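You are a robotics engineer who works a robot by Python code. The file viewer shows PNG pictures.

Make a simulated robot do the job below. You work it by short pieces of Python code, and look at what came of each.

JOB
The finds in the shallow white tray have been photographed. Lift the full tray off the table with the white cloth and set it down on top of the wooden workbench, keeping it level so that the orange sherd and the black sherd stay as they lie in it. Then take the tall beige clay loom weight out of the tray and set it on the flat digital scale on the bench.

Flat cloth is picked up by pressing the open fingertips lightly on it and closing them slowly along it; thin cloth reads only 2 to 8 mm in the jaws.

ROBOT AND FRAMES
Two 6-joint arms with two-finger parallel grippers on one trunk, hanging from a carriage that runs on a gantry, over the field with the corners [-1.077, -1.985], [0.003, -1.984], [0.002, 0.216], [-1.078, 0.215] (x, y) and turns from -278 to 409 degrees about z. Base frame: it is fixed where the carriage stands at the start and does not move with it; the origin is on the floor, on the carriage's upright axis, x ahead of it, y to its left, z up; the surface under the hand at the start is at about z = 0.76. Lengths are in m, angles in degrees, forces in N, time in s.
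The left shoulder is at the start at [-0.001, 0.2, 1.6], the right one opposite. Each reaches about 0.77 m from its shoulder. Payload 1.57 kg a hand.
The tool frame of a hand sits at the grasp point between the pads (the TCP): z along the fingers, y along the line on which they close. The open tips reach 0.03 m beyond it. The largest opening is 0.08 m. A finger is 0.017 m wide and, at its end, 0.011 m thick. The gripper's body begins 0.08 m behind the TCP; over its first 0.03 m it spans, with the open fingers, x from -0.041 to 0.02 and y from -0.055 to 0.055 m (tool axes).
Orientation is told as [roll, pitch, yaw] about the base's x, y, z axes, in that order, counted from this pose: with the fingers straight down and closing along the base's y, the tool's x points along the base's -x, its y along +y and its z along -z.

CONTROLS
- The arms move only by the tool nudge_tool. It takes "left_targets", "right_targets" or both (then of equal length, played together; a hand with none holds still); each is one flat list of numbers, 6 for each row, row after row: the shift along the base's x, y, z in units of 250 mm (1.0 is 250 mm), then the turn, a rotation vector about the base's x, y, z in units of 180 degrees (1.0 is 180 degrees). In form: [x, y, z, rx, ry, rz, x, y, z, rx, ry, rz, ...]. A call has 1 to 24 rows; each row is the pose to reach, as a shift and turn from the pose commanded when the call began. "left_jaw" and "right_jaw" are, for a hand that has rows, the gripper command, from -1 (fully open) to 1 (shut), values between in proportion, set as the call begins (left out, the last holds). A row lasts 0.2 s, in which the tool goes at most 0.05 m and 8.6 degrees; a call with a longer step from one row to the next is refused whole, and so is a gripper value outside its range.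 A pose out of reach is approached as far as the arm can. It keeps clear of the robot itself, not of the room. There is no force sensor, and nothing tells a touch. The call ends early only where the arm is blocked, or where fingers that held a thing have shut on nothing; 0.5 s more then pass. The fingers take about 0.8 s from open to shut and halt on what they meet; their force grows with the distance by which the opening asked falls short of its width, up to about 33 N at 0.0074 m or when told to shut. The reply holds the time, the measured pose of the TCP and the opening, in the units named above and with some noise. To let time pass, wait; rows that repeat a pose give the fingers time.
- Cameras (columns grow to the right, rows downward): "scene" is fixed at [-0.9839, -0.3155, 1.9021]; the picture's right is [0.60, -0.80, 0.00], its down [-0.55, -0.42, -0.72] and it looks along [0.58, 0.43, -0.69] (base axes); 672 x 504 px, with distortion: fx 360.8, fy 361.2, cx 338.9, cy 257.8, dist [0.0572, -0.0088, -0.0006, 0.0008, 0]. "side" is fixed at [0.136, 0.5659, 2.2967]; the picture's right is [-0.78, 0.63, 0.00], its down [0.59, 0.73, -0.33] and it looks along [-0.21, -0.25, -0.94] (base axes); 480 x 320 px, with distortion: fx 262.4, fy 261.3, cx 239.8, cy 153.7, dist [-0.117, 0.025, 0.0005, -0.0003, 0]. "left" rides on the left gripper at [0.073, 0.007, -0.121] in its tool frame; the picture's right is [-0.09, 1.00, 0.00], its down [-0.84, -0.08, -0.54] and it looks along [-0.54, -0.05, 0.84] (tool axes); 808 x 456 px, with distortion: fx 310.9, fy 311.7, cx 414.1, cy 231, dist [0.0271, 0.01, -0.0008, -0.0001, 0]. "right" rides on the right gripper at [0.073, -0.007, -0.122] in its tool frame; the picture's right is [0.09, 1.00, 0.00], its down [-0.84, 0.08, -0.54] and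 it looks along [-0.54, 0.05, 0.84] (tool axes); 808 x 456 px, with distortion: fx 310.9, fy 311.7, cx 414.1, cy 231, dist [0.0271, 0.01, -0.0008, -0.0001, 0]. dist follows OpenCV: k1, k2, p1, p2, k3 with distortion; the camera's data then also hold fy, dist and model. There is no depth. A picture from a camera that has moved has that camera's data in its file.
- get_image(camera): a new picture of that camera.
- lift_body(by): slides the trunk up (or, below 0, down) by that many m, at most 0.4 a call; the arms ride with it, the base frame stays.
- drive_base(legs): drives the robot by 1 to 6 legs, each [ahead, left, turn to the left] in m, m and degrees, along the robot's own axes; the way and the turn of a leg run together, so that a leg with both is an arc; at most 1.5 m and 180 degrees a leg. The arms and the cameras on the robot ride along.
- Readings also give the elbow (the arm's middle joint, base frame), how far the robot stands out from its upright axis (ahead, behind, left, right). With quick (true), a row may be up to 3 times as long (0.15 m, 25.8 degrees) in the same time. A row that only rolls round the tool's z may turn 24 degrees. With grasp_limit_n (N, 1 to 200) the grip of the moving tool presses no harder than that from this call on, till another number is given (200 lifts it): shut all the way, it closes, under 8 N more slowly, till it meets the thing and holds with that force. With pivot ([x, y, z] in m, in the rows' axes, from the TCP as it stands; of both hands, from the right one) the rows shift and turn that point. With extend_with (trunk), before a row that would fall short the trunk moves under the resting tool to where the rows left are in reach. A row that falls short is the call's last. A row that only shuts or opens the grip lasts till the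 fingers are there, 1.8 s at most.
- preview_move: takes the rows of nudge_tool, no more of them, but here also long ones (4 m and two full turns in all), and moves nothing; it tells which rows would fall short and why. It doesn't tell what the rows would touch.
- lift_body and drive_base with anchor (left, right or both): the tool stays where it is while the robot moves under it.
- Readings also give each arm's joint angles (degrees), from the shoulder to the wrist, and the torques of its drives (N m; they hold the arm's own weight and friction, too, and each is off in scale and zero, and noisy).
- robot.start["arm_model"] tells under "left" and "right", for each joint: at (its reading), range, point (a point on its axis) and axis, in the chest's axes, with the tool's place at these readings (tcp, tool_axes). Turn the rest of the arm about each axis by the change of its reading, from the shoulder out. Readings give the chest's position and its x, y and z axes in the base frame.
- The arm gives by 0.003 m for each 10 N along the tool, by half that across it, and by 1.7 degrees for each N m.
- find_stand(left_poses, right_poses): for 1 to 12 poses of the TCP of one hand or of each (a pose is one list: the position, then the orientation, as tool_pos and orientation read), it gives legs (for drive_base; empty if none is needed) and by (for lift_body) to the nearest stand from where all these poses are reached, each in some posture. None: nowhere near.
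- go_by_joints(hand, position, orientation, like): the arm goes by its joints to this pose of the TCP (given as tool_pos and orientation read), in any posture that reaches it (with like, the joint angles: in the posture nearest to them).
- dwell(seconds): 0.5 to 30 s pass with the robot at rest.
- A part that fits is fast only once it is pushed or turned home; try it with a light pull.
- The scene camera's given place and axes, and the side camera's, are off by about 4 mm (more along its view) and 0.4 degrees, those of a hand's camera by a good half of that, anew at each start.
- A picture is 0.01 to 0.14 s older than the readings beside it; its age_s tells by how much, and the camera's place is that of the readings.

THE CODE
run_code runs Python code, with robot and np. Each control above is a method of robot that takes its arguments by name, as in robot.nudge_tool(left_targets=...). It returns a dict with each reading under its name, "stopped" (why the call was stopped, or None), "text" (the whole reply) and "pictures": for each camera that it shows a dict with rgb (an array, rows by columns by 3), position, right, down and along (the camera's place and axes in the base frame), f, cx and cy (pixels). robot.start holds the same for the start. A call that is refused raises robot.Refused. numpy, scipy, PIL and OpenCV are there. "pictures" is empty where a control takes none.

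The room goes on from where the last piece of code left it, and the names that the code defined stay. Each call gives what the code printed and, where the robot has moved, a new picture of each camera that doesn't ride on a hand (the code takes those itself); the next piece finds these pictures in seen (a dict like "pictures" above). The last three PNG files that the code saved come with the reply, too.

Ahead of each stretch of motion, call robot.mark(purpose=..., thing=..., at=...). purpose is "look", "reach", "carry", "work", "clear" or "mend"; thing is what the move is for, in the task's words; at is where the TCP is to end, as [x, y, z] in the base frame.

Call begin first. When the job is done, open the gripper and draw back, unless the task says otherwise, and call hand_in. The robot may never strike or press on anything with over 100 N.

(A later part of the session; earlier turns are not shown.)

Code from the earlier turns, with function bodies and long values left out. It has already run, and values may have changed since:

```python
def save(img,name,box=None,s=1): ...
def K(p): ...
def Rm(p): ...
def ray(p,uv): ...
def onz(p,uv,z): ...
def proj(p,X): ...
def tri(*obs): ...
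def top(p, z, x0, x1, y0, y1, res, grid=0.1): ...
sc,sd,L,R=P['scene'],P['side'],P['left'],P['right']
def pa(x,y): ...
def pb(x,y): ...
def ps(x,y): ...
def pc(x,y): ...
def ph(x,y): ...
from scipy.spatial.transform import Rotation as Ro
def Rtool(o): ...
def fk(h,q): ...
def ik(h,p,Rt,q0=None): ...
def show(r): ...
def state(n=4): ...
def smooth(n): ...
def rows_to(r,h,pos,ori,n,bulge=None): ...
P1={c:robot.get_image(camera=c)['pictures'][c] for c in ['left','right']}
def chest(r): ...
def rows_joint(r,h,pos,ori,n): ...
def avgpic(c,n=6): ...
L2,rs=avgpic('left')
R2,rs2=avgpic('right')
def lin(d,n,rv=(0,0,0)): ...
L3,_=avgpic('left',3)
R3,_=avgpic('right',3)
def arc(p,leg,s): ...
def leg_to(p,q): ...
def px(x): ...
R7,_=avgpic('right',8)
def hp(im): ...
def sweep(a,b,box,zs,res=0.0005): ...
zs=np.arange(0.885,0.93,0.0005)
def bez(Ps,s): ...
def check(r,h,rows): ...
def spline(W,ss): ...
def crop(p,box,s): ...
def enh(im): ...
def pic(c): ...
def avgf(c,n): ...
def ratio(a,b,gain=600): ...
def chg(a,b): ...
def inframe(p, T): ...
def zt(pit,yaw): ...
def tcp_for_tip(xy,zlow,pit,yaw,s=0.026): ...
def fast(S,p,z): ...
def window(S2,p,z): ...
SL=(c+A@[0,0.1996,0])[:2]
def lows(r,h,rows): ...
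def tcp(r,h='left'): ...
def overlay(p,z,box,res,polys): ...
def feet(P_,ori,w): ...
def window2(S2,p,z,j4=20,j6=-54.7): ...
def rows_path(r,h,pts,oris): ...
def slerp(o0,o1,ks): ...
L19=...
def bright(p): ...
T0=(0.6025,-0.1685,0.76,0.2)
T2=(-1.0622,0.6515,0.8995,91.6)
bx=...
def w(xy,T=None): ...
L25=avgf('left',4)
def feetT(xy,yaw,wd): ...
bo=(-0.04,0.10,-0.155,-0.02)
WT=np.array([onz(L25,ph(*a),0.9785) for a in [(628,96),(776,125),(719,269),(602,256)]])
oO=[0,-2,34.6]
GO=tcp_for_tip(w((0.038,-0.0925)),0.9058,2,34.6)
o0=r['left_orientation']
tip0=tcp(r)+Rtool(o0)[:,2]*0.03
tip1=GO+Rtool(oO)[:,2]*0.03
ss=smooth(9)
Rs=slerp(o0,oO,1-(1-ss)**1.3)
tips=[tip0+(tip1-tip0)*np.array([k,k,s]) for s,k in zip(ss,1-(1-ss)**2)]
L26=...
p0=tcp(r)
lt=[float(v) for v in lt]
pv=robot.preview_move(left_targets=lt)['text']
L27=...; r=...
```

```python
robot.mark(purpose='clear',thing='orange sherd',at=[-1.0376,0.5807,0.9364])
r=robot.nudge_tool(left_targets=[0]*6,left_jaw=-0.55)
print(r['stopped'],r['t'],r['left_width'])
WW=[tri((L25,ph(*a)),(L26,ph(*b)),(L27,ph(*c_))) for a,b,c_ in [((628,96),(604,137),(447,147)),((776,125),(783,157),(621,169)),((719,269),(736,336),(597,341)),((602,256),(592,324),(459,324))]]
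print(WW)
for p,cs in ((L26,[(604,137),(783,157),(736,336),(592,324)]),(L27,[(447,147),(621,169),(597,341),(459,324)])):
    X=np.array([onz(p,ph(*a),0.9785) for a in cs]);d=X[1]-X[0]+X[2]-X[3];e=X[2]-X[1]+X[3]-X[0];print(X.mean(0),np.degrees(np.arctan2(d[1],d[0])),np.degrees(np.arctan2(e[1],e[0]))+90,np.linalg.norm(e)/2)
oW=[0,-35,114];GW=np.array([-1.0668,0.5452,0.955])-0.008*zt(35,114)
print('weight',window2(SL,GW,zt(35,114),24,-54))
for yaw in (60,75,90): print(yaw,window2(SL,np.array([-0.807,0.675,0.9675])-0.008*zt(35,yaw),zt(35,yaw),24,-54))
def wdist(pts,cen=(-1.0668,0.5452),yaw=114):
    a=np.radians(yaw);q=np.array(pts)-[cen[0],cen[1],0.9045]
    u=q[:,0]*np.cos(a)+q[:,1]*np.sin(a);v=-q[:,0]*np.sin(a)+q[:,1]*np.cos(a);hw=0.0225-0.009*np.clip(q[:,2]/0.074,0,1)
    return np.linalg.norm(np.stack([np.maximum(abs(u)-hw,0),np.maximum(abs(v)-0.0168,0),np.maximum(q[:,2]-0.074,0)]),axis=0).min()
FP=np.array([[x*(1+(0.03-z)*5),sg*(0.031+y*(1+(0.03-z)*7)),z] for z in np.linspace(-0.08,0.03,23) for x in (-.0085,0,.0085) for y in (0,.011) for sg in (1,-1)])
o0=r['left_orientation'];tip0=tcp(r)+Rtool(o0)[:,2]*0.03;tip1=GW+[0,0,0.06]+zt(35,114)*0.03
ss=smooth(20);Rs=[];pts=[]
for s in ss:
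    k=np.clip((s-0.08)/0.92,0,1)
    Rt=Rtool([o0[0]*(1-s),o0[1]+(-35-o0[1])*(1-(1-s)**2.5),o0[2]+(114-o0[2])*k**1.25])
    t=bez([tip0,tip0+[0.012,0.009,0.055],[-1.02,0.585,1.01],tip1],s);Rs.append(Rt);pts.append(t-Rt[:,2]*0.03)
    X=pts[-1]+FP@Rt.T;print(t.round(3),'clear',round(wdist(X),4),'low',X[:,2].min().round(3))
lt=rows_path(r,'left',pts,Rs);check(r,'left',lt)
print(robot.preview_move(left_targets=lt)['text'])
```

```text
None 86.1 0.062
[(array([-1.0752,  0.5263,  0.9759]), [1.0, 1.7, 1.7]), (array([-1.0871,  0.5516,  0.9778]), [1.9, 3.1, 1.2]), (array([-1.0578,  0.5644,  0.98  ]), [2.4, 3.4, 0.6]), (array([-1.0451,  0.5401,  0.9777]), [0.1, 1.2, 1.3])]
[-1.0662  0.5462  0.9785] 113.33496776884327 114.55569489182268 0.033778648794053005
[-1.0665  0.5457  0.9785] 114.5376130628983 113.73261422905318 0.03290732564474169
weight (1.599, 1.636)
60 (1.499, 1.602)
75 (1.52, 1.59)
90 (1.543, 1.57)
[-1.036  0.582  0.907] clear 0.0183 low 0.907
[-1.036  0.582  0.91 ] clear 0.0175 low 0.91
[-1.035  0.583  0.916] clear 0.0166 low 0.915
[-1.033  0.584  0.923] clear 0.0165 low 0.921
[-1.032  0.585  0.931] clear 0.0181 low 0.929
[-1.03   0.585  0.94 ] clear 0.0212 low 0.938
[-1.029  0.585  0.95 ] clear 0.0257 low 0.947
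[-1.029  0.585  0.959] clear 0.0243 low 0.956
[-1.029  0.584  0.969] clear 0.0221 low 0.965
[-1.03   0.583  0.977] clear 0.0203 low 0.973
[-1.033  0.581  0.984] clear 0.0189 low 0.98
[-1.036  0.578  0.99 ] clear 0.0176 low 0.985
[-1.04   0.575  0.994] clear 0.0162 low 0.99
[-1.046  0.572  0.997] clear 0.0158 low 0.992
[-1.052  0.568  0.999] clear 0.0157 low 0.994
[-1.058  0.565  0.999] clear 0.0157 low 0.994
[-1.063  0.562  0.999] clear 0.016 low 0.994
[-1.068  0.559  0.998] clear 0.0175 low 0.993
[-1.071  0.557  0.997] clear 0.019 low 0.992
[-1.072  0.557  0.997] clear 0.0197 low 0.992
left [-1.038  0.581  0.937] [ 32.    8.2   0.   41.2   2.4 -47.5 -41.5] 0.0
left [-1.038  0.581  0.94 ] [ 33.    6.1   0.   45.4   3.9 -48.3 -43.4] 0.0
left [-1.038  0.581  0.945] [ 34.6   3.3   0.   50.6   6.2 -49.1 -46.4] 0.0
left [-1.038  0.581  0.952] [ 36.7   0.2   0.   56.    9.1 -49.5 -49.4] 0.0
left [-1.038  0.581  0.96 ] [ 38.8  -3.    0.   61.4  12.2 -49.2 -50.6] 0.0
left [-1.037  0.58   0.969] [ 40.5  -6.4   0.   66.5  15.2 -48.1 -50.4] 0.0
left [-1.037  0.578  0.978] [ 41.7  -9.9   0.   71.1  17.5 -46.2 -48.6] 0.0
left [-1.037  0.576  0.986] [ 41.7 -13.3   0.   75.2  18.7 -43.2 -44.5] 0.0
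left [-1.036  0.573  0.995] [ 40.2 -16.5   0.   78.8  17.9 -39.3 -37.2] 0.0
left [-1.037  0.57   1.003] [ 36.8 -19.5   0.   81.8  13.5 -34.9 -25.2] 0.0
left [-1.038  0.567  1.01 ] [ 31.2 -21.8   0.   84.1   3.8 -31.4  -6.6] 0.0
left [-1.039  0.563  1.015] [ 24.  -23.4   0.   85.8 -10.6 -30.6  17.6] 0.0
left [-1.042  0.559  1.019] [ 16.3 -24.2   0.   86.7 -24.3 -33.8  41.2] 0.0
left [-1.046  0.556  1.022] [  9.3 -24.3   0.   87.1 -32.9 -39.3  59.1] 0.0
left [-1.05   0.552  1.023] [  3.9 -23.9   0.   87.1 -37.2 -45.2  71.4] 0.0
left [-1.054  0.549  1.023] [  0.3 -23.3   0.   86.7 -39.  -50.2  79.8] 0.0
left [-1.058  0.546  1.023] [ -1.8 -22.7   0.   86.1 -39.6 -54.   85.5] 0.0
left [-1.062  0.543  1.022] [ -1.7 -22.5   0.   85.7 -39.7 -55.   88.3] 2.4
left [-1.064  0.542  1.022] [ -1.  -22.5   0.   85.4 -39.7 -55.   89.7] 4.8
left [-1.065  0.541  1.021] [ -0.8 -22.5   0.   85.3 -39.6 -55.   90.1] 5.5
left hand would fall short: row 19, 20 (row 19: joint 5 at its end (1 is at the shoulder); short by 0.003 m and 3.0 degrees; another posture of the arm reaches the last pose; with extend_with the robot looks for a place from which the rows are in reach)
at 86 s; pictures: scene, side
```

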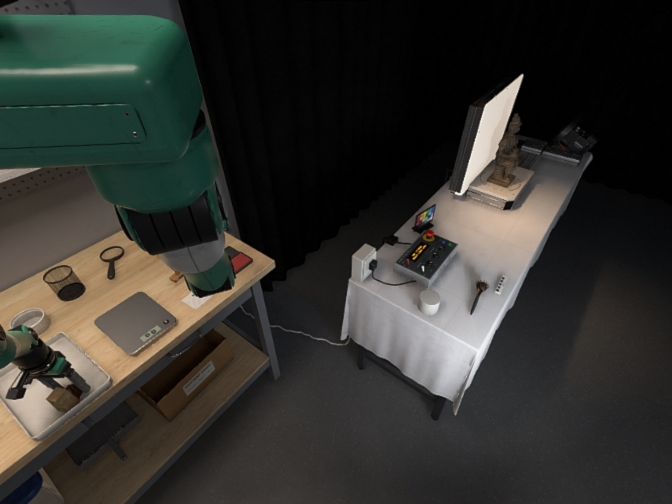

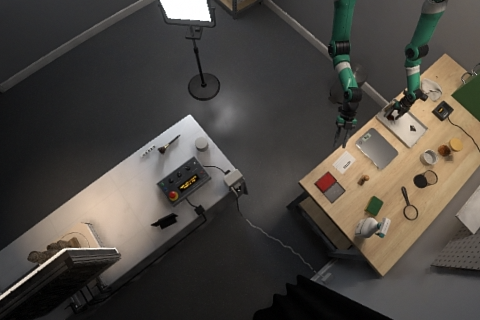

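```python
WC=np.array([-1.0664,0.5457,0.957])
for pit in (15,20,24,27,30): print(pit,window2(SL,WC-0.008*zt(pit,114),zt(pit,114),24,-54),[window2(SL,np.array([-0.807,0.672,0.9695])-0.008*zt(pit,yaw),zt(pit,yaw),24,-54) for yaw in (60,75,90)])
PW=24;oW=[0,-PW,114];GW=WC-0.008*zt(PW,114);tip1=GW+zt(PW,114)*0.03
ss=smooth(24);Rs=[];pts=[]
T_=spline([tip0,tip0+[0.006,0.004,0.03],[-1.032,0.582,0.972],[-1.048,0.572,0.992],[-1.066,0.559,0.987],[-1.070,0.5545,0.962],tip1],ss)
for s,t in zip(ss,T_):
    k=np.clip((s-0.08)/0.68,0,1);k=k*k*(3-2*k)*0.4+0.6*k
    pit=np.interp(s,[0,0.15,0.3,0.45,0.6,0.72,0.85,1],[-o0[1],12,21,28,29,26,PW,PW])
    Rt=Rtool([o0[0]*(1-s),-pit,o0[2]+(114-o0[2])*k]);Rs.append(Rt);pts.append(t-Rt[:,2]*0.03)
    X=pts[-1]+FP@Rt.T;print(t.round(3),'clear',round(wdist(X,WC),4),'low',X[:,2].min().round(3))
lt=rows_path(r,'left',pts,Rs);check(r,'left',lt)
print('max step',max(np.degrees(Ro.from_matrix(a@b.T).magnitude()) for a,b in zip(Rs[1:],Rs[:-1])))
print(robot.preview_move(left_targets=lt)['text'])
```

```text
15 (1.617, 1.636) [(1.565, 1.581), (1.565, 1.575), (1.562, 1.565)]
20 (1.604, 1.636) [(1.558, 1.592), (1.561, 1.585), (1.562, 1.572)]
24 (1.596, 1.636) [(1.547, 1.599), (1.554, 1.59), (1.56, 1.575)]
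27 (1.593, 1.636) [(1.537, 1.602), (1.547, 1.593), (1.557, 1.576)]
30 (1.593, 1.636) [(1.525, 1.604), (1.539, 1.594), (1.554, 1.576)]
[-1.037  0.582  0.907] clear 0.0179 low 0.906
[-1.036  0.582  0.909] clear 0.0177 low 0.908
[-1.035  0.583  0.913] clear 0.0172 low 0.912
[-1.034  0.584  0.918] clear 0.0169 low 0.917
[-1.033  0.584  0.924] clear 0.0183 low 0.923
[-1.031  0.585  0.931] clear 0.0209 low 0.929
[-1.03   0.586  0.94 ] clear 0.025 low 0.937
[-1.029  0.585  0.949] clear 0.0234 low 0.946
[-1.029  0.584  0.958] clear 0.0194 low 0.955
[-1.031  0.583  0.968] clear 0.0161 low 0.965
[-1.034  0.58   0.978] clear 0.014 low 0.974
[-1.04   0.577  0.987] clear 0.0128 low 0.983
[-1.048  0.572  0.992] clear 0.0114 low 0.988
[-1.057  0.566  0.992] clear 0.0099 low 0.988
[-1.065  0.56   0.989] clear 0.0096 low 0.985
[-1.069  0.557  0.981] clear 0.0121 low 0.977
[-1.07   0.555  0.972] clear 0.0136 low 0.969
[-1.07   0.555  0.963] clear 0.0139 low 0.96
[-1.07   0.554  0.955] clear 0.0139 low 0.952
[-1.07   0.554  0.949] clear 0.014 low 0.946
[-1.07   0.554  0.944] clear 0.0141 low 0.94
[-1.07   0.554  0.94 ] clear 0.0141 low 0.937
[-1.07   0.554  0.938] clear 0.0142 low 0.934
[-1.07   0.554  0.937] clear 0.0142 low 0.933
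left [-1.038  0.581  0.936] [ 31.8   8.6   0.   40.6   2.2 -47.4 -41.2] 0.0
left [-1.038  0.581  0.939] [ 32.4   7.2   0.   43.4   3.  -48.1 -42.3] 0.0
left [-1.038  0.582  0.942] [ 33.3   5.2   0.   47.3   4.4 -49.  -44. ] 0.0
left [-1.037  0.582  0.947] [ 34.6   2.9   0.   51.7   6.2 -49.8 -46.4] 0.0
left [-1.037  0.582  0.953] [ 36.    0.2   0.   56.6   8.2 -50.1 -46.5] 0.0
left [-1.037  0.581  0.96 ] [ 37.2  -2.8   0.   61.6  10.2 -49.6 -44.9] 0.0
left [-1.036  0.58   0.968] [ 37.8  -6.1   0.   66.6  11.6 -48.5 -41.3] 0.0
left [-1.035  0.578  0.977] [ 37.6  -9.7   0.   71.5  12.1 -46.1 -35.4] 0.0
left [-1.035  0.575  0.986] [ 36.  -13.4   0.   76.1  10.5 -42.6 -25.9] 0.0
left [-1.036  0.572  0.995] [ 32.3 -16.8   0.   80.2   5.1 -39.2 -11.1] 0.0
left [-1.038  0.567  1.005] [ 26.5 -19.8   0.   83.5  -4.8 -36.5   9.4] 0.0
left [-1.042  0.563  1.013] [ 20.1 -21.4   0.   86.4 -15.5 -39.4  30.8] 0.0
left [-1.047  0.558  1.018] [ 14.7 -22.1   0.   88.1 -22.9 -44.   47.8] 0.0
left [-1.055  0.552  1.019] [ 11.6 -22.1   0.   88.4 -26.5 -48.6  59.3] 0.0
left [-1.061  0.548  1.015] [ 11.1 -21.2   0.   87.7 -26.6 -52.1  65.2] 0.0
left [-1.064  0.545  1.008] [ 11.  -19.8   0.   85.4 -26.5 -53.8  69.9] 0.0
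left [-1.065  0.544  0.999] [ 11.7 -18.6   0.   82.5 -26.3 -52.8  71. ] 0.0
left [-1.066  0.544  0.99 ] [ 12.7 -17.5   0.   79.5 -25.8 -51.   70.5] 0.0
left [-1.065  0.544  0.983] [ 12.7 -16.5   0.   76.5 -26.4 -49.2  71.5] 0.0
left [-1.065  0.543  0.976] [ 12.7 -15.7   0.   73.9 -27.2 -47.7  72.6] 0.0
left [-1.065  0.543  0.971] [ 12.7 -15.    0.   71.7 -27.8 -46.4  73.6] 0.0
left [-1.066  0.543  0.967] [ 12.7 -14.4   0.   70.1 -28.3 -45.4  74.3] 0.0
left [-1.066  0.543  0.965] [ 12.7 -14.    0.   69.  -28.6 -44.8  74.8] 0.0
left [-1.066  0.543  0.964] [ 12.7 -13.9   0.   68.6 -28.7 -44.6  74.9] 0.0
max step 8.78073848623608
every row is in reach
at 86 s; pictures: scene, side
```

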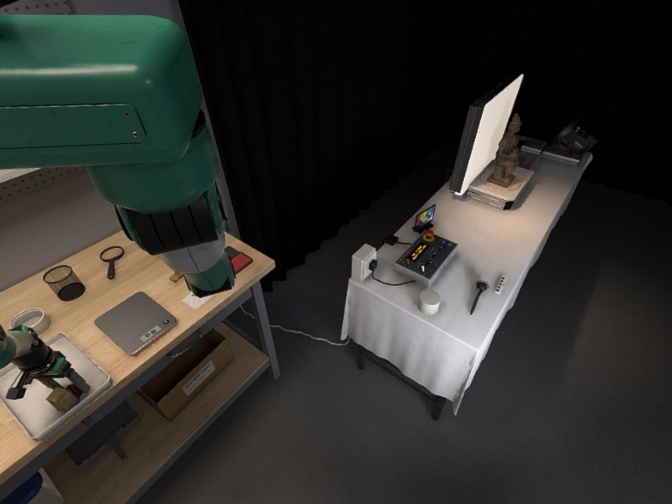

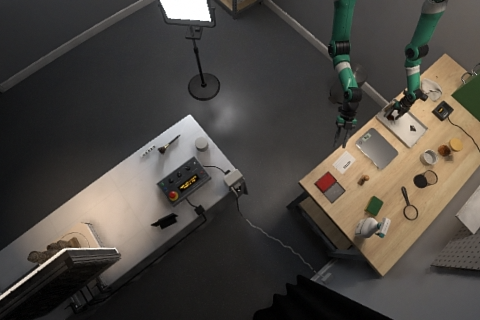

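```python
PW=27;oW=[0,-PW,114];GW=WC-0.008*zt(PW,114);tip1=GW+zt(PW,114)*0.03
ss=smooth(22);Rs=[];pts=[]
T_=spline([tip0,tip0+[0.006,0.004,0.03],[-1.030,0.584,0.975],[-1.046,0.573,0.998],[-1.064,0.560,0.993],tip1+[0,0,0.036]],ss)
cl=[]
for s,t in zip(ss,T_):
    k=np.clip((s-0.08)/0.88,0,1);k=k*k*(3-2*k)*0.15+0.85*k
    pit=np.interp(s,[0,0.18,0.36,0.54,0.72,0.9,1],[-o0[1],12,21,28,30,28,PW])
    Rt=Rtool([o0[0]*(1-s),-pit,o0[2]+(114-o0[2])*k]);Rs.append(Rt);pts.append(t-Rt[:,2]*0.03)
    cl.append(wdist(pts[-1]+FP@Rt.T,WC))
lt=rows_path(r,'left',pts,Rs);check(r,'left',lt)
ms=max(np.degrees(Ro.from_matrix(a@b.T).magnitude()) for a,b in zip(Rs[1:],Rs[:-1]));print(ms,np.array(cl))
pv=robot.preview_move(left_targets=lt)['text'];print(pv)
if pv.startswith('every') and ms<8.5 and min(cl)>0.0125:
    robot.mark(purpose='reach',thing='tall beige clay loom weight',at=[float(v) for v in GW])
    r=robot.nudge_tool(left_targets=lt)
    print(r['stopped'],r['t'],tcp(r),r['left_orientation'],r['left_joint angles'],r['left_width'])
    L28=avgf('left',4)
    save(bright(L28)['rgb'],'l.png',s=1.5)
    save(np.hstack([overlay(bright(L28),0.9785,(-1.14,-0.99,0.47,0.62),0.00025,feet(tcp(r),r['left_orientation'],0.062))[:600,:600],overlay(inframe(L28,T2),0.015,(-0.115,0.115,-0.15,0.15),0.0005,[])[:600]]),'a.png')
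```

```text
left [-1.038  0.581  0.936] [ 31.8   8.6   0.   40.6   2.2 -47.4 -41.2] 0.0
left [-1.038  0.581  0.939] [ 32.4   7.2   0.   43.5   3.  -48.2 -42.2] 0.0
left [-1.038  0.582  0.943] [ 33.3   5.2   0.   47.4   4.3 -49.1 -43.9] 0.0
left [-1.038  0.582  0.948] [ 34.5   2.9   0.   51.9   6.1 -49.9 -45.6] 0.0
left [-1.037  0.581  0.954] [ 35.6   0.1   0.   56.8   7.8 -50.1 -44.3] 0.0
left [-1.036  0.581  0.96 ] [ 36.6  -2.9   0.   61.8   9.5 -49.6 -42.1] 0.0
left [-1.036  0.58   0.968] [ 37.1  -6.    0.   66.7  10.6 -48.4 -38.4] 0.0
left [-1.035  0.579  0.976] [ 36.9  -9.3   0.   71.3  11.1 -46.4 -33.2] 0.0
left [-1.034  0.577  0.985] [ 35.7 -12.7   0.   75.6  10.2 -43.3 -25.9] 0.0
left [-1.034  0.575  0.994] [ 33.  -15.8   0.   79.5   6.7 -40.6 -15.1] 0.0
left [-1.035  0.571  1.004] [ 29.1 -18.7   0.   83.    0.4 -38.   -0.9] 0.0
left [-1.037  0.567  1.013] [ 24.2 -20.9   0.   86.1  -8.3 -37.6  16. ] 0.0
left [-1.041  0.563  1.02 ] [ 19.5 -22.3   0.   88.6 -16.1 -40.2  31.6] 0.0
left [-1.046  0.558  1.024] [ 15.  -23.2   0.   89.9 -22.6 -43.1  45.4] 0.0
left [-1.053  0.553  1.024] [ 12.2 -23.4   0.   90.2 -26.  -46.5  54.9] 0.0
left [-1.058  0.549  1.022] [ 10.6 -23.1   0.   89.7 -27.6 -49.4  61.7] 0.0
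left [-1.062  0.546  1.017] [  9.5 -22.2   0.   88.2 -28.6 -51.5  67.3] 0.0
left [-1.063  0.544  1.012] [  8.6 -21.1   0.   86.3 -29.3 -52.9  71.9] 0.0
left [-1.064  0.544  1.007] [  7.9 -19.9   0.   84.3 -29.7 -53.8  75.5] 0.0
left [-1.065  0.543  1.003] [  8.1 -19.4   0.   83.  -29.8 -53.5  76.5] 0.0
left [-1.065  0.543  1.001] [  8.4 -19.2   0.   82.2 -29.7 -52.9  76.4] 0.0
left [-1.065  0.543  1.   ] [  8.5 -19.1   0.   81.9 -29.7 -52.7  76.4] 0.0
6.873907235706305 [0.0179 0.0176 0.0172 0.0171 0.0192 0.0222 0.0264 0.0236 0.0207 0.0185
 0.0171 0.0167 0.0167 0.0172 0.0161 0.0136 0.0122 0.0117 0.0126 0.0135
 0.014  0.0142]
every row is in reach
at 86 s; pictures: scene, side
```

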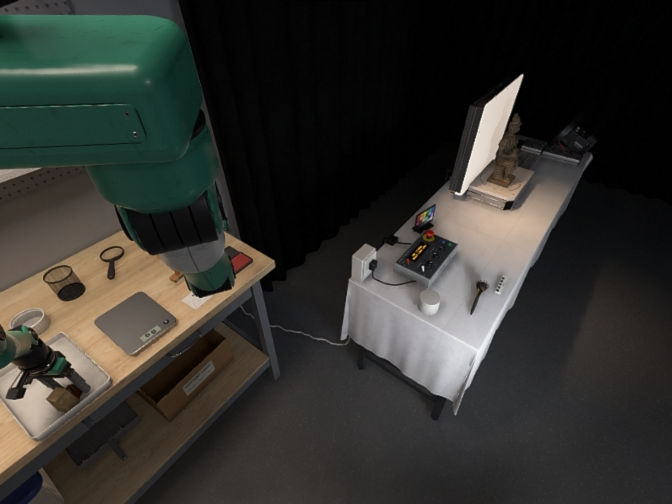

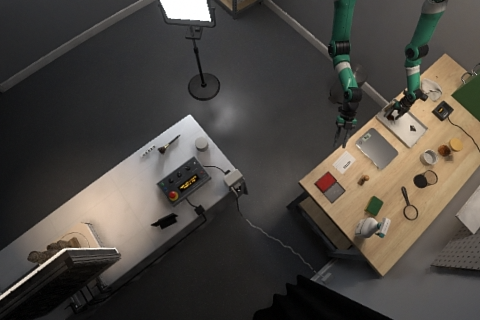

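```python
FP2=FP+np.sign(FP[:,1:2])*[0,0.004,0]
cl=[wdist(p+FP2@Rt.T,WC) for p,Rt in zip(pts,Rs)];print(np.array(cl))
if min(cl)>0.0115:
    robot.mark(purpose='reach',thing='tall beige clay loom weight',at=[float(v) for v in GW])
    r=robot.nudge_tool(left_targets=lt,left_jaw=-0.75)
    print(r['stopped'],r['t'],tcp(r),r['left_orientation'],r['left_joint angles'],r['left_width'])
    L28=avgf('left',4)
    save(bright(L28)['rgb'],'l.png',s=1.5)
    save(np.hstack([overlay(bright(L28),0.9785,(-1.14,-0.99,0.47,0.62),0.00025,feet(tcp(r),r['left_orientation'],0.07))[:600,:600],overlay(inframe(L28,T2),0.015,(-0.115,0.115,-0.15,0.15),0.0005,[])[:600]]),'a.png')
```

```text
[0.0191 0.0188 0.0184 0.0185 0.0208 0.0242 0.0287 0.0269 0.0238 0.0212
 0.0195 0.0187 0.0181 0.0179 0.0163 0.015  0.0152 0.0156 0.0166 0.0175
 0.018  0.0182]
None 91.0 [-1.066   0.5424  1.0001] [-0.1, -27.2, 114.0] [8.5, -19.2, 0.0, 81.9, -29.9, -52.4, 76.6] 0.0697
left frame noise 2.512365766863134
at 91 s; pictures: scene, side, l.png, a.png
```

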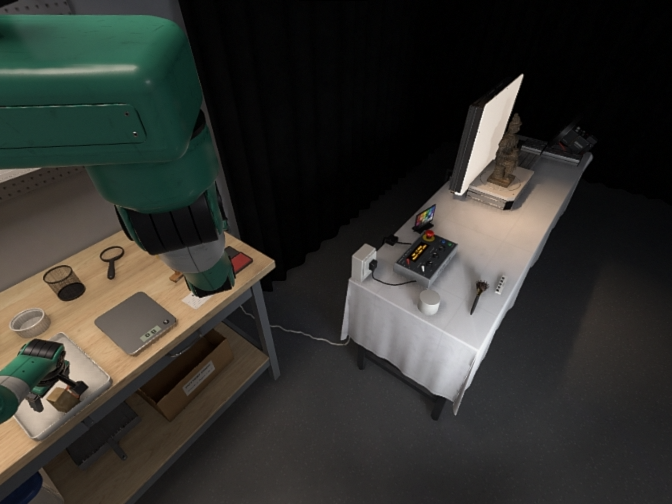

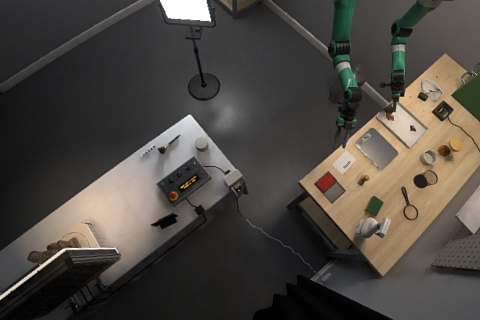

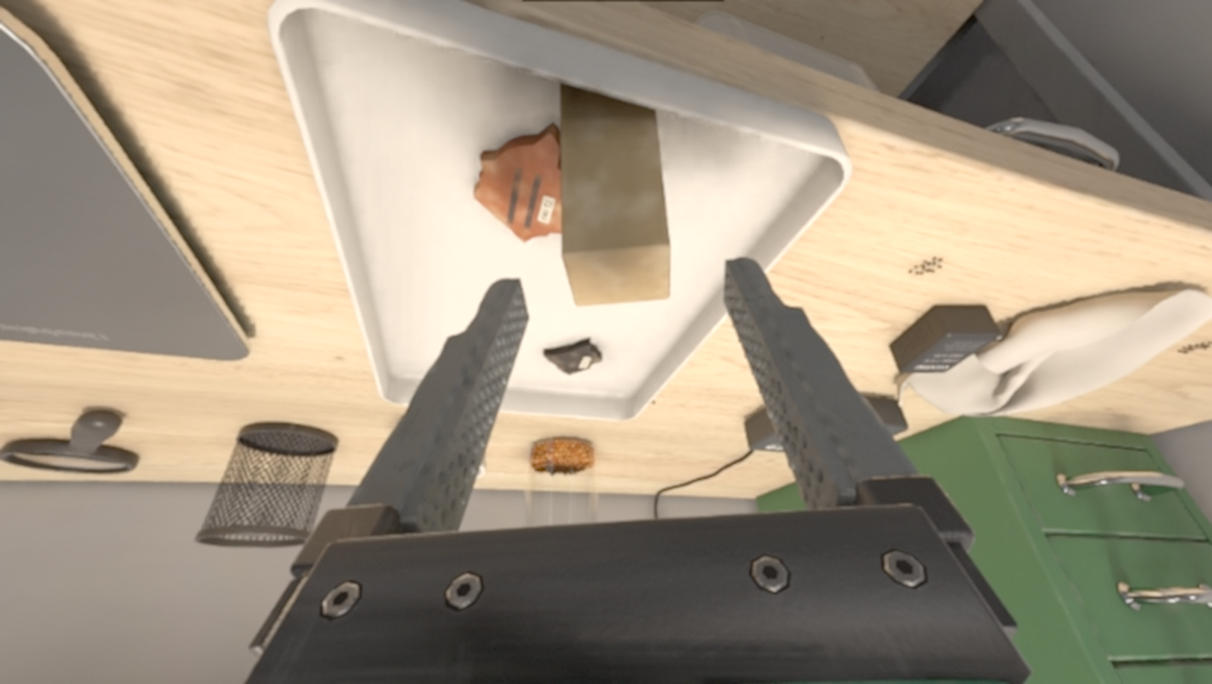

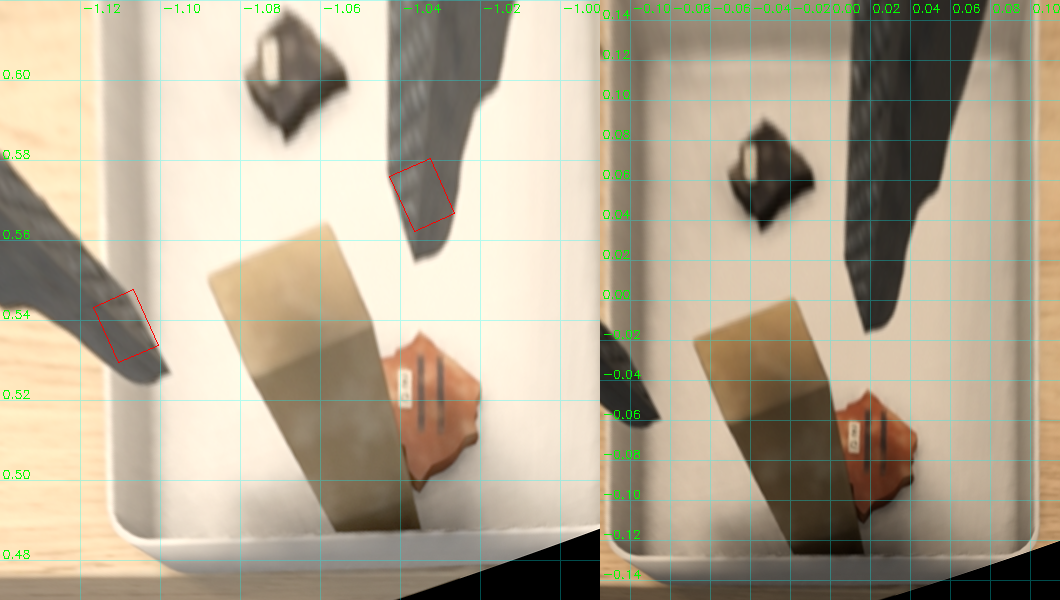

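```python
robot.mark(purpose='reach',thing='tall beige clay loom weight',at=[-1.066,0.542,0.964])
r=robot.nudge_tool(left_targets=lin([0,0,-0.036],5))
print(r['stopped'],r['t'],tcp(r),r['left_orientation'],r['left_joint torques'])
if r['stopped'] is None:
    r=robot.nudge_tool(left_targets=[0]*6,left_jaw=1,grasp_limit_n=14)
    print(r['stopped'],r['t'],tcp(r),r['left_orientation'],r['left_width'],r['left_joint torques'])
pw=tcp(r);ow=r['left_orientation']
L29=avgf('left',3)
save(bright(L29)['rgb'],'l.png',s=1.5)
YS=68;oS=[ow[0],ow[1],ow[2]-114+YS]
PS=np.r_[np.array([-0.807,0.672])-0.008*zt(PW,YS)[:2],pw[2]+0.0122]
print(PS,window2(SL,PS,zt(PW,YS),24,-54))
p1=PS+[0,0,0.055]
zs_=[0.002,0.008,0.017,0.027]
pts=[pw+[-0.05*z,0.05*z,z] for z in zs_];Rs=[Rtool(ow)]*4
for i,s in enumerate(smooth(14)):
    a=pts[3]+(p1-pts[3])*s;a[2]=pw[2]+np.interp(i,[0,1,2,3,5,8,13],[0.035,0.040,0.043,0.047,0.055,0.059,0.055])
    pts.append(a);Rs.append(Rtool([ow[0],ow[1],ow[2]+(oS[2]-ow[2])*(1-(1-s)**1.9)]))
lt=rows_path(r,'left',pts,Rs);check(r,'left',lt)
print(max(np.degrees(Ro.from_matrix(a@b.T).magnitude()) for a,b in zip(Rs[1:],Rs[:-1])),robot.preview_move(left_targets=lt)['text'])
```

```text
None 92.4 [-1.0661  0.5431  0.9649] [-0.1, -27.2, 114.0] [0.49, 1.82, -0.02, 3.29, -0.21, 0.16, 0.0]
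None 95.0 [-1.0662  0.543   0.9648] [-0.2, -27.2, 114.1] 0.034 [0.56, 0.09, -0.03, 3.29, -0.19, -0.1, -0.04]
left frame noise 4.563667893971405
[-0.8084  0.6686  0.977 ] (1.542, 1.598)
left [-1.066  0.543  0.966] [  8.9 -14.5   0.   67.9 -34.2 -44.3  82.9] 0.0
left [-1.066  0.544  0.972] [  9.1 -15.5   0.   70.6 -33.3 -45.6  81.3] 0.0
left [-1.067  0.544  0.981] [  9.3 -16.8   0.   74.5 -31.9 -47.6  79.1] 0.0
left [-1.067  0.545  0.991] [  9.7 -18.1   0.   78.5 -30.7 -49.8  77. ] 0.0
left [-1.063  0.546  0.999] [  9.3 -18.8   0.   81.3 -29.6 -51.3  74.7] 0.0
left [-1.053  0.551  1.004] [  8.3 -18.5   0.   82.6 -28.6 -51.6  71.2] 0.0
left [-1.037  0.559  1.007] [  7.1 -17.4   0.   82.7 -27.3 -51.   66.6] 0.0
left [-1.016  0.569  1.011] [  5.9 -15.6   0.   82.6 -25.5 -50.5  60.6] 0.0
left [-0.992  0.581  1.015] [  4.8 -13.2   0.   81.7 -23.2 -50.   54. ] 0.0
left [-0.965  0.593  1.019] [  3.7 -10.    0.   80.1 -20.8 -49.7  47.5] 0.0
left [-0.938  0.607  1.02 ] [  2.6  -5.9   0.   76.5 -18.8 -48.8  42.2] 0.0
left [-0.91   0.62   1.022] [  1.5  -1.4   0.   72.  -17.2 -47.8  38.1] 0.0
left [-0.884  0.633  1.023] [  0.4   3.5   0.   66.6 -16.2 -46.7  35.5] 0.0
left [-0.859  0.644  1.022] [ -0.7   8.8   0.   59.5 -16.1 -44.6  34.7] 0.0
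left [-0.839  0.654  1.021] [ -1.7  14.    0.   51.7 -16.7 -42.   35.4] 0.0
left [-0.822  0.662  1.021] [ -2.5  18.9   0.   43.6 -17.9 -39.   37.1] 0.0
left [-0.812  0.667  1.02 ] [ -3.1  23.    0.   36.2 -19.5 -36.   39.3] 0.0
left [-0.808  0.669  1.019] [ -3.3  25.    0.   32.3 -20.5 -34.3  40.7] 0.0
6.332096109271164 every row is in reach
at 95 s; pictures: scene, side, l.png
```

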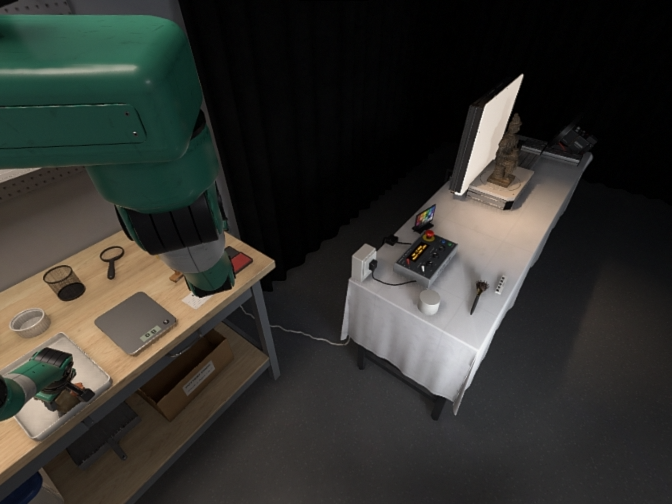

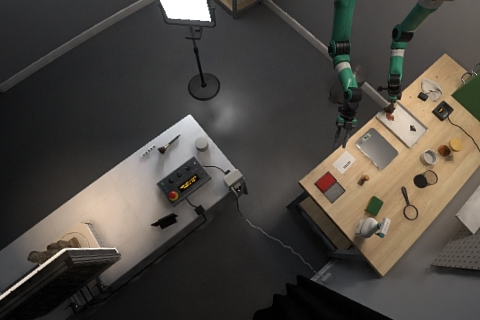

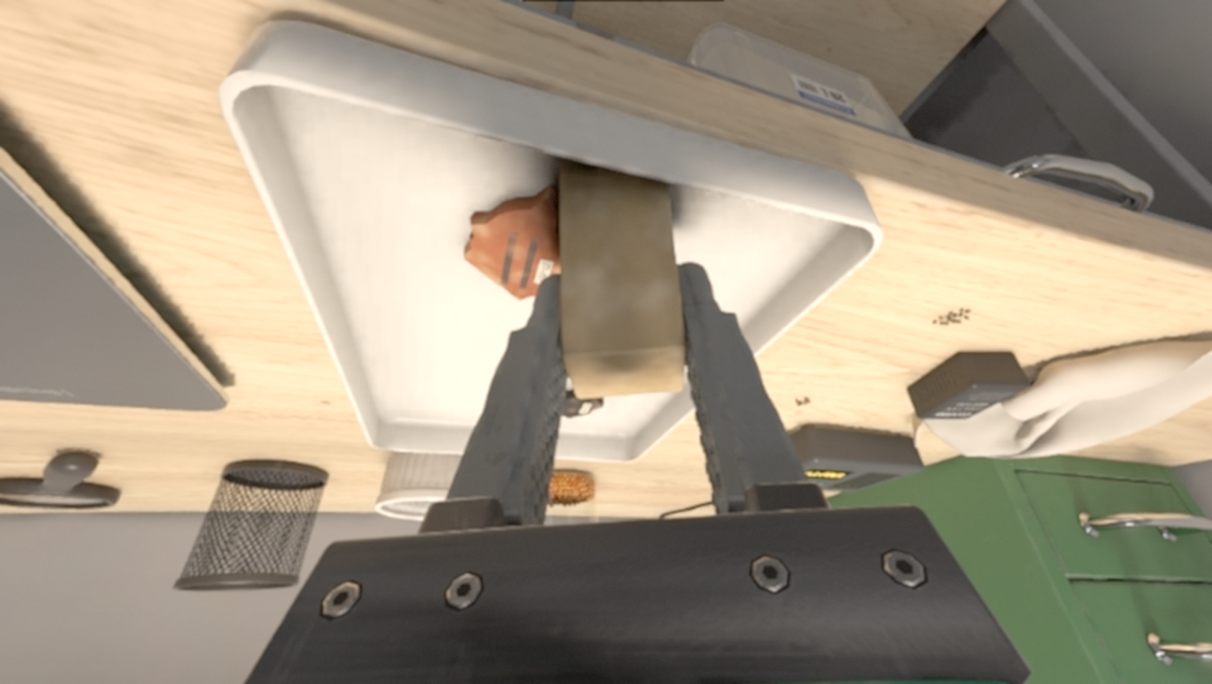

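```python
robot.mark(purpose='carry',thing='tall beige clay loom weight',at=[float(v) for v in PS])
r=robot.nudge_tool(left_targets=lt)
print(r['stopped'],r['t'],tcp(r),r['left_orientation'],r['left_width'],r['left_joint angles'],r['left_joint torques'])
L30=avgf('left',3);C30=avgf('scene',2)
save(bright(L30)['rgb'],'l.png',s=1.5)
print(sweep(L30,R7,(-0.84,-0.77,0.745,0.785),zs),sweep(L30,L28,(-0.90,-0.84,0.70,0.785),zs),sweep(L19,L29,(-0.90,-0.85,0.72,0.785),zs))
save(np.hstack([top(p,0.9165,-1.18,-0.70,0.48,0.84,0.0006,0.05) for p in (L30,C30)]),'a.png')
```

```text
None 99.1 [-0.8076  0.668   1.0192] [0.0, -27.1, 68.3] 0.034 [-3.6, 25.0, 0.0, 32.4, -21.0, -34.6, 41.6] [0.28, 10.44, -0.01, 4.4, -0.16, 0.46, 0.06]
left frame noise 1.685467132977999
scene frame noise 0.3951444003527337
(0.919, 0.17) (0.9195, 0.51) (0.9, 0.83)
at 99 s; pictures: scene, side, l.png, a.png
```

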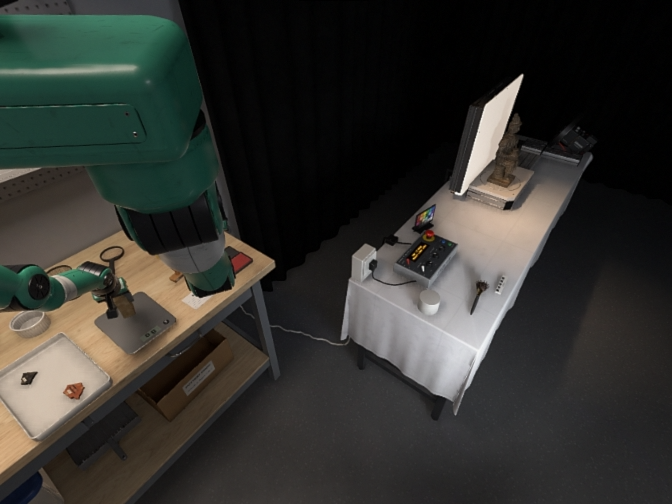

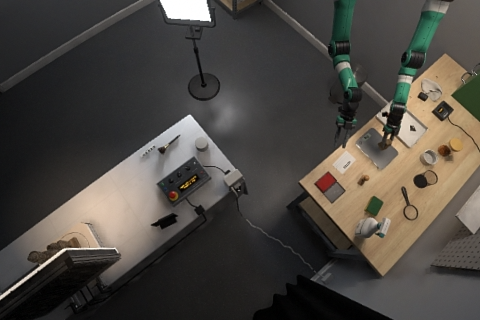

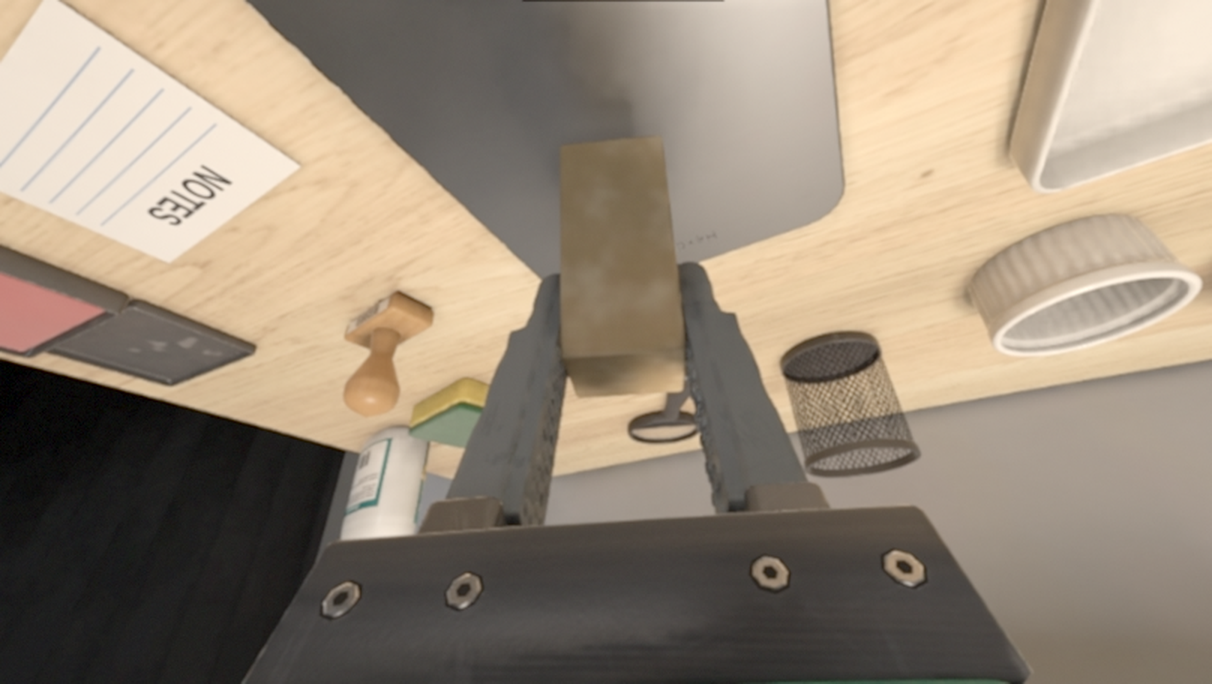

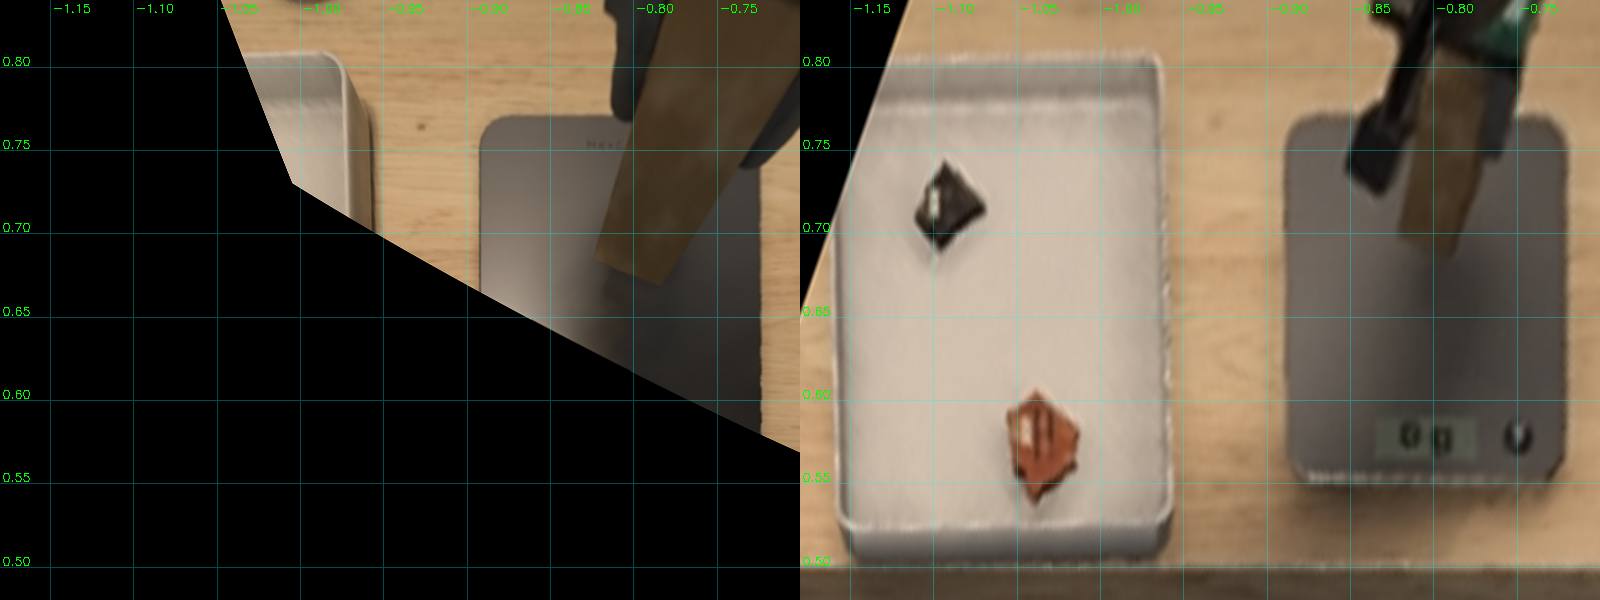

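```python
r=robot.lift_body(by=-0.042)
print(r['stopped'],r['t'],tcp(r),r['left_orientation'],r['left_width'],r['left_joint angles'],r['left_joint torques'])
L31=avgf('left',2);C31=avgf('scene',2)
save(bright(L31)['rgb'],'l.png',s=1.5)
save(top(bright(C31),0.9165,-0.92,-0.70,0.52,0.80,0.0004,0),'a.png')
```

```text
None 100.3 [-0.808   0.6689  0.9783] [-0.1, -27.1, 68.3] 0.034 [-3.6, 25.3, 0.0, 31.9, -21.1, -34.5, 41.7] [0.21, 8.73, -0.01, 3.31, 0.0, 0.26, -0.02]
left frame noise 3.740212549215448
scene frame noise 0.3944790879314689
at 100 s; pictures: scene, side, l.png, a.png
```

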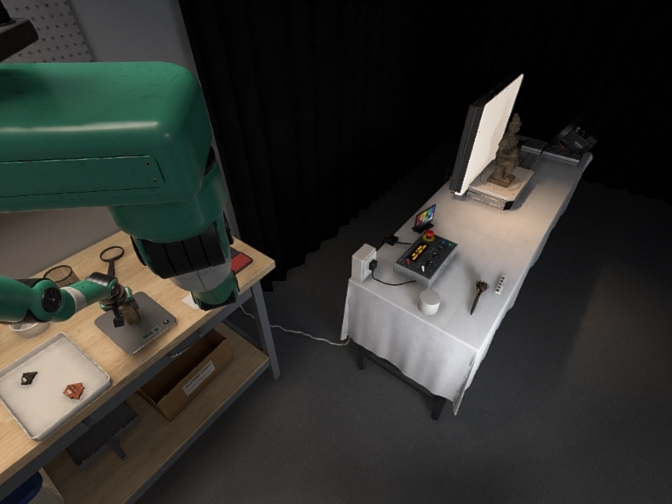

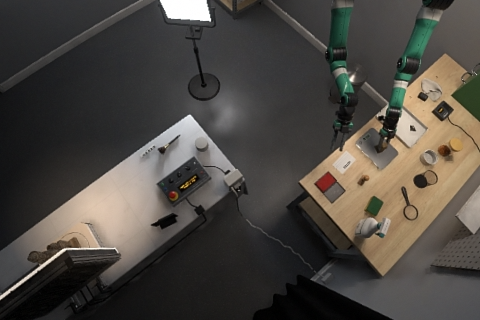

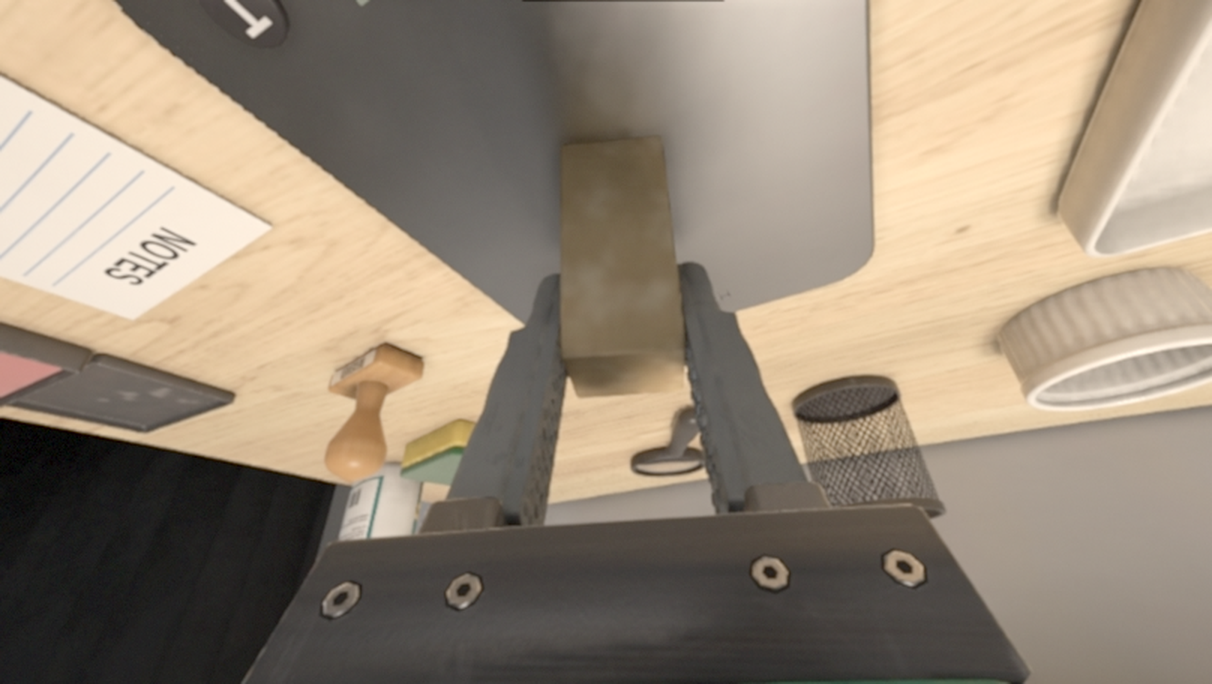

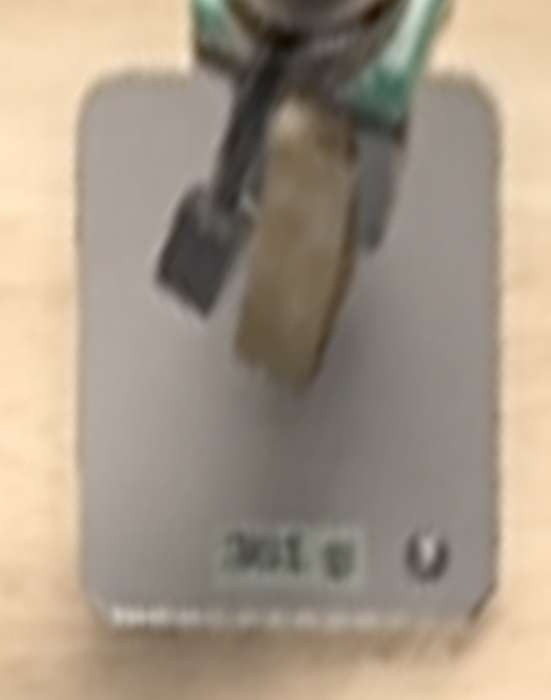

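```python
p0=tcp(r);o0=r['left_orientation'];pe=np.array([-0.865,0.525,1.075])
ss=smooth(10)
lt=rows_path(r,'left',[bez([p0,p0+[-0.017,-0.042,0.055],pe],s) for s in ss],slerp(o0,[0,-38,o0[2]],ss))
pv=robot.preview_move(left_targets=lt)['text'];print(pv)
robot.mark(purpose='clear',thing='tall beige clay loom weight',at=[float(v) for v in pe])
r=robot.nudge_tool(left_targets=[0]*6,left_jaw=-1)
print(r['stopped'],r['t'],r['left_width'])
if pv.startswith('every') and r['left_width']>0.07:
    r=robot.nudge_tool(left_targets=lt,right_targets=[0.0]*len(lt),right_jaw=-1)
    print(r['text'])
L32=avgf('left',3);C32=avgf('scene',4);S32=avgf('side',4)
save(bright(L32)['rgb'][::-1,::-1],'l.png',s=1.5)
save(np.hstack([overlay(inframe(p,T),0.013,bx,0.0005,[]) for p,T in ((sd,T0),(S32,T2),(C32,T2))]),'a.png')
save(np.vstack([top(p,0.903,-1.7,-0.25,0.42,1.2,0.0012) for p in (sd,S32)]),'b.png')
```

```text
left hand would fall short: row 6, 7, 8, 9, 10 (row 6: joint 5 at its end (1 is at the shoulder); short by 0.017 m and 1.0 degrees; another posture of the arm reaches the last pose; with extend_with the robot looks for a place from which the rows are in reach)
None 101.2 0.0795
left frame noise 1.253573171362559
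scene frame noise 0.5963636700257446
side frame noise 0.6109669278065667
at 101 s; pictures: scene, side, l.png, a.png, b.png
```

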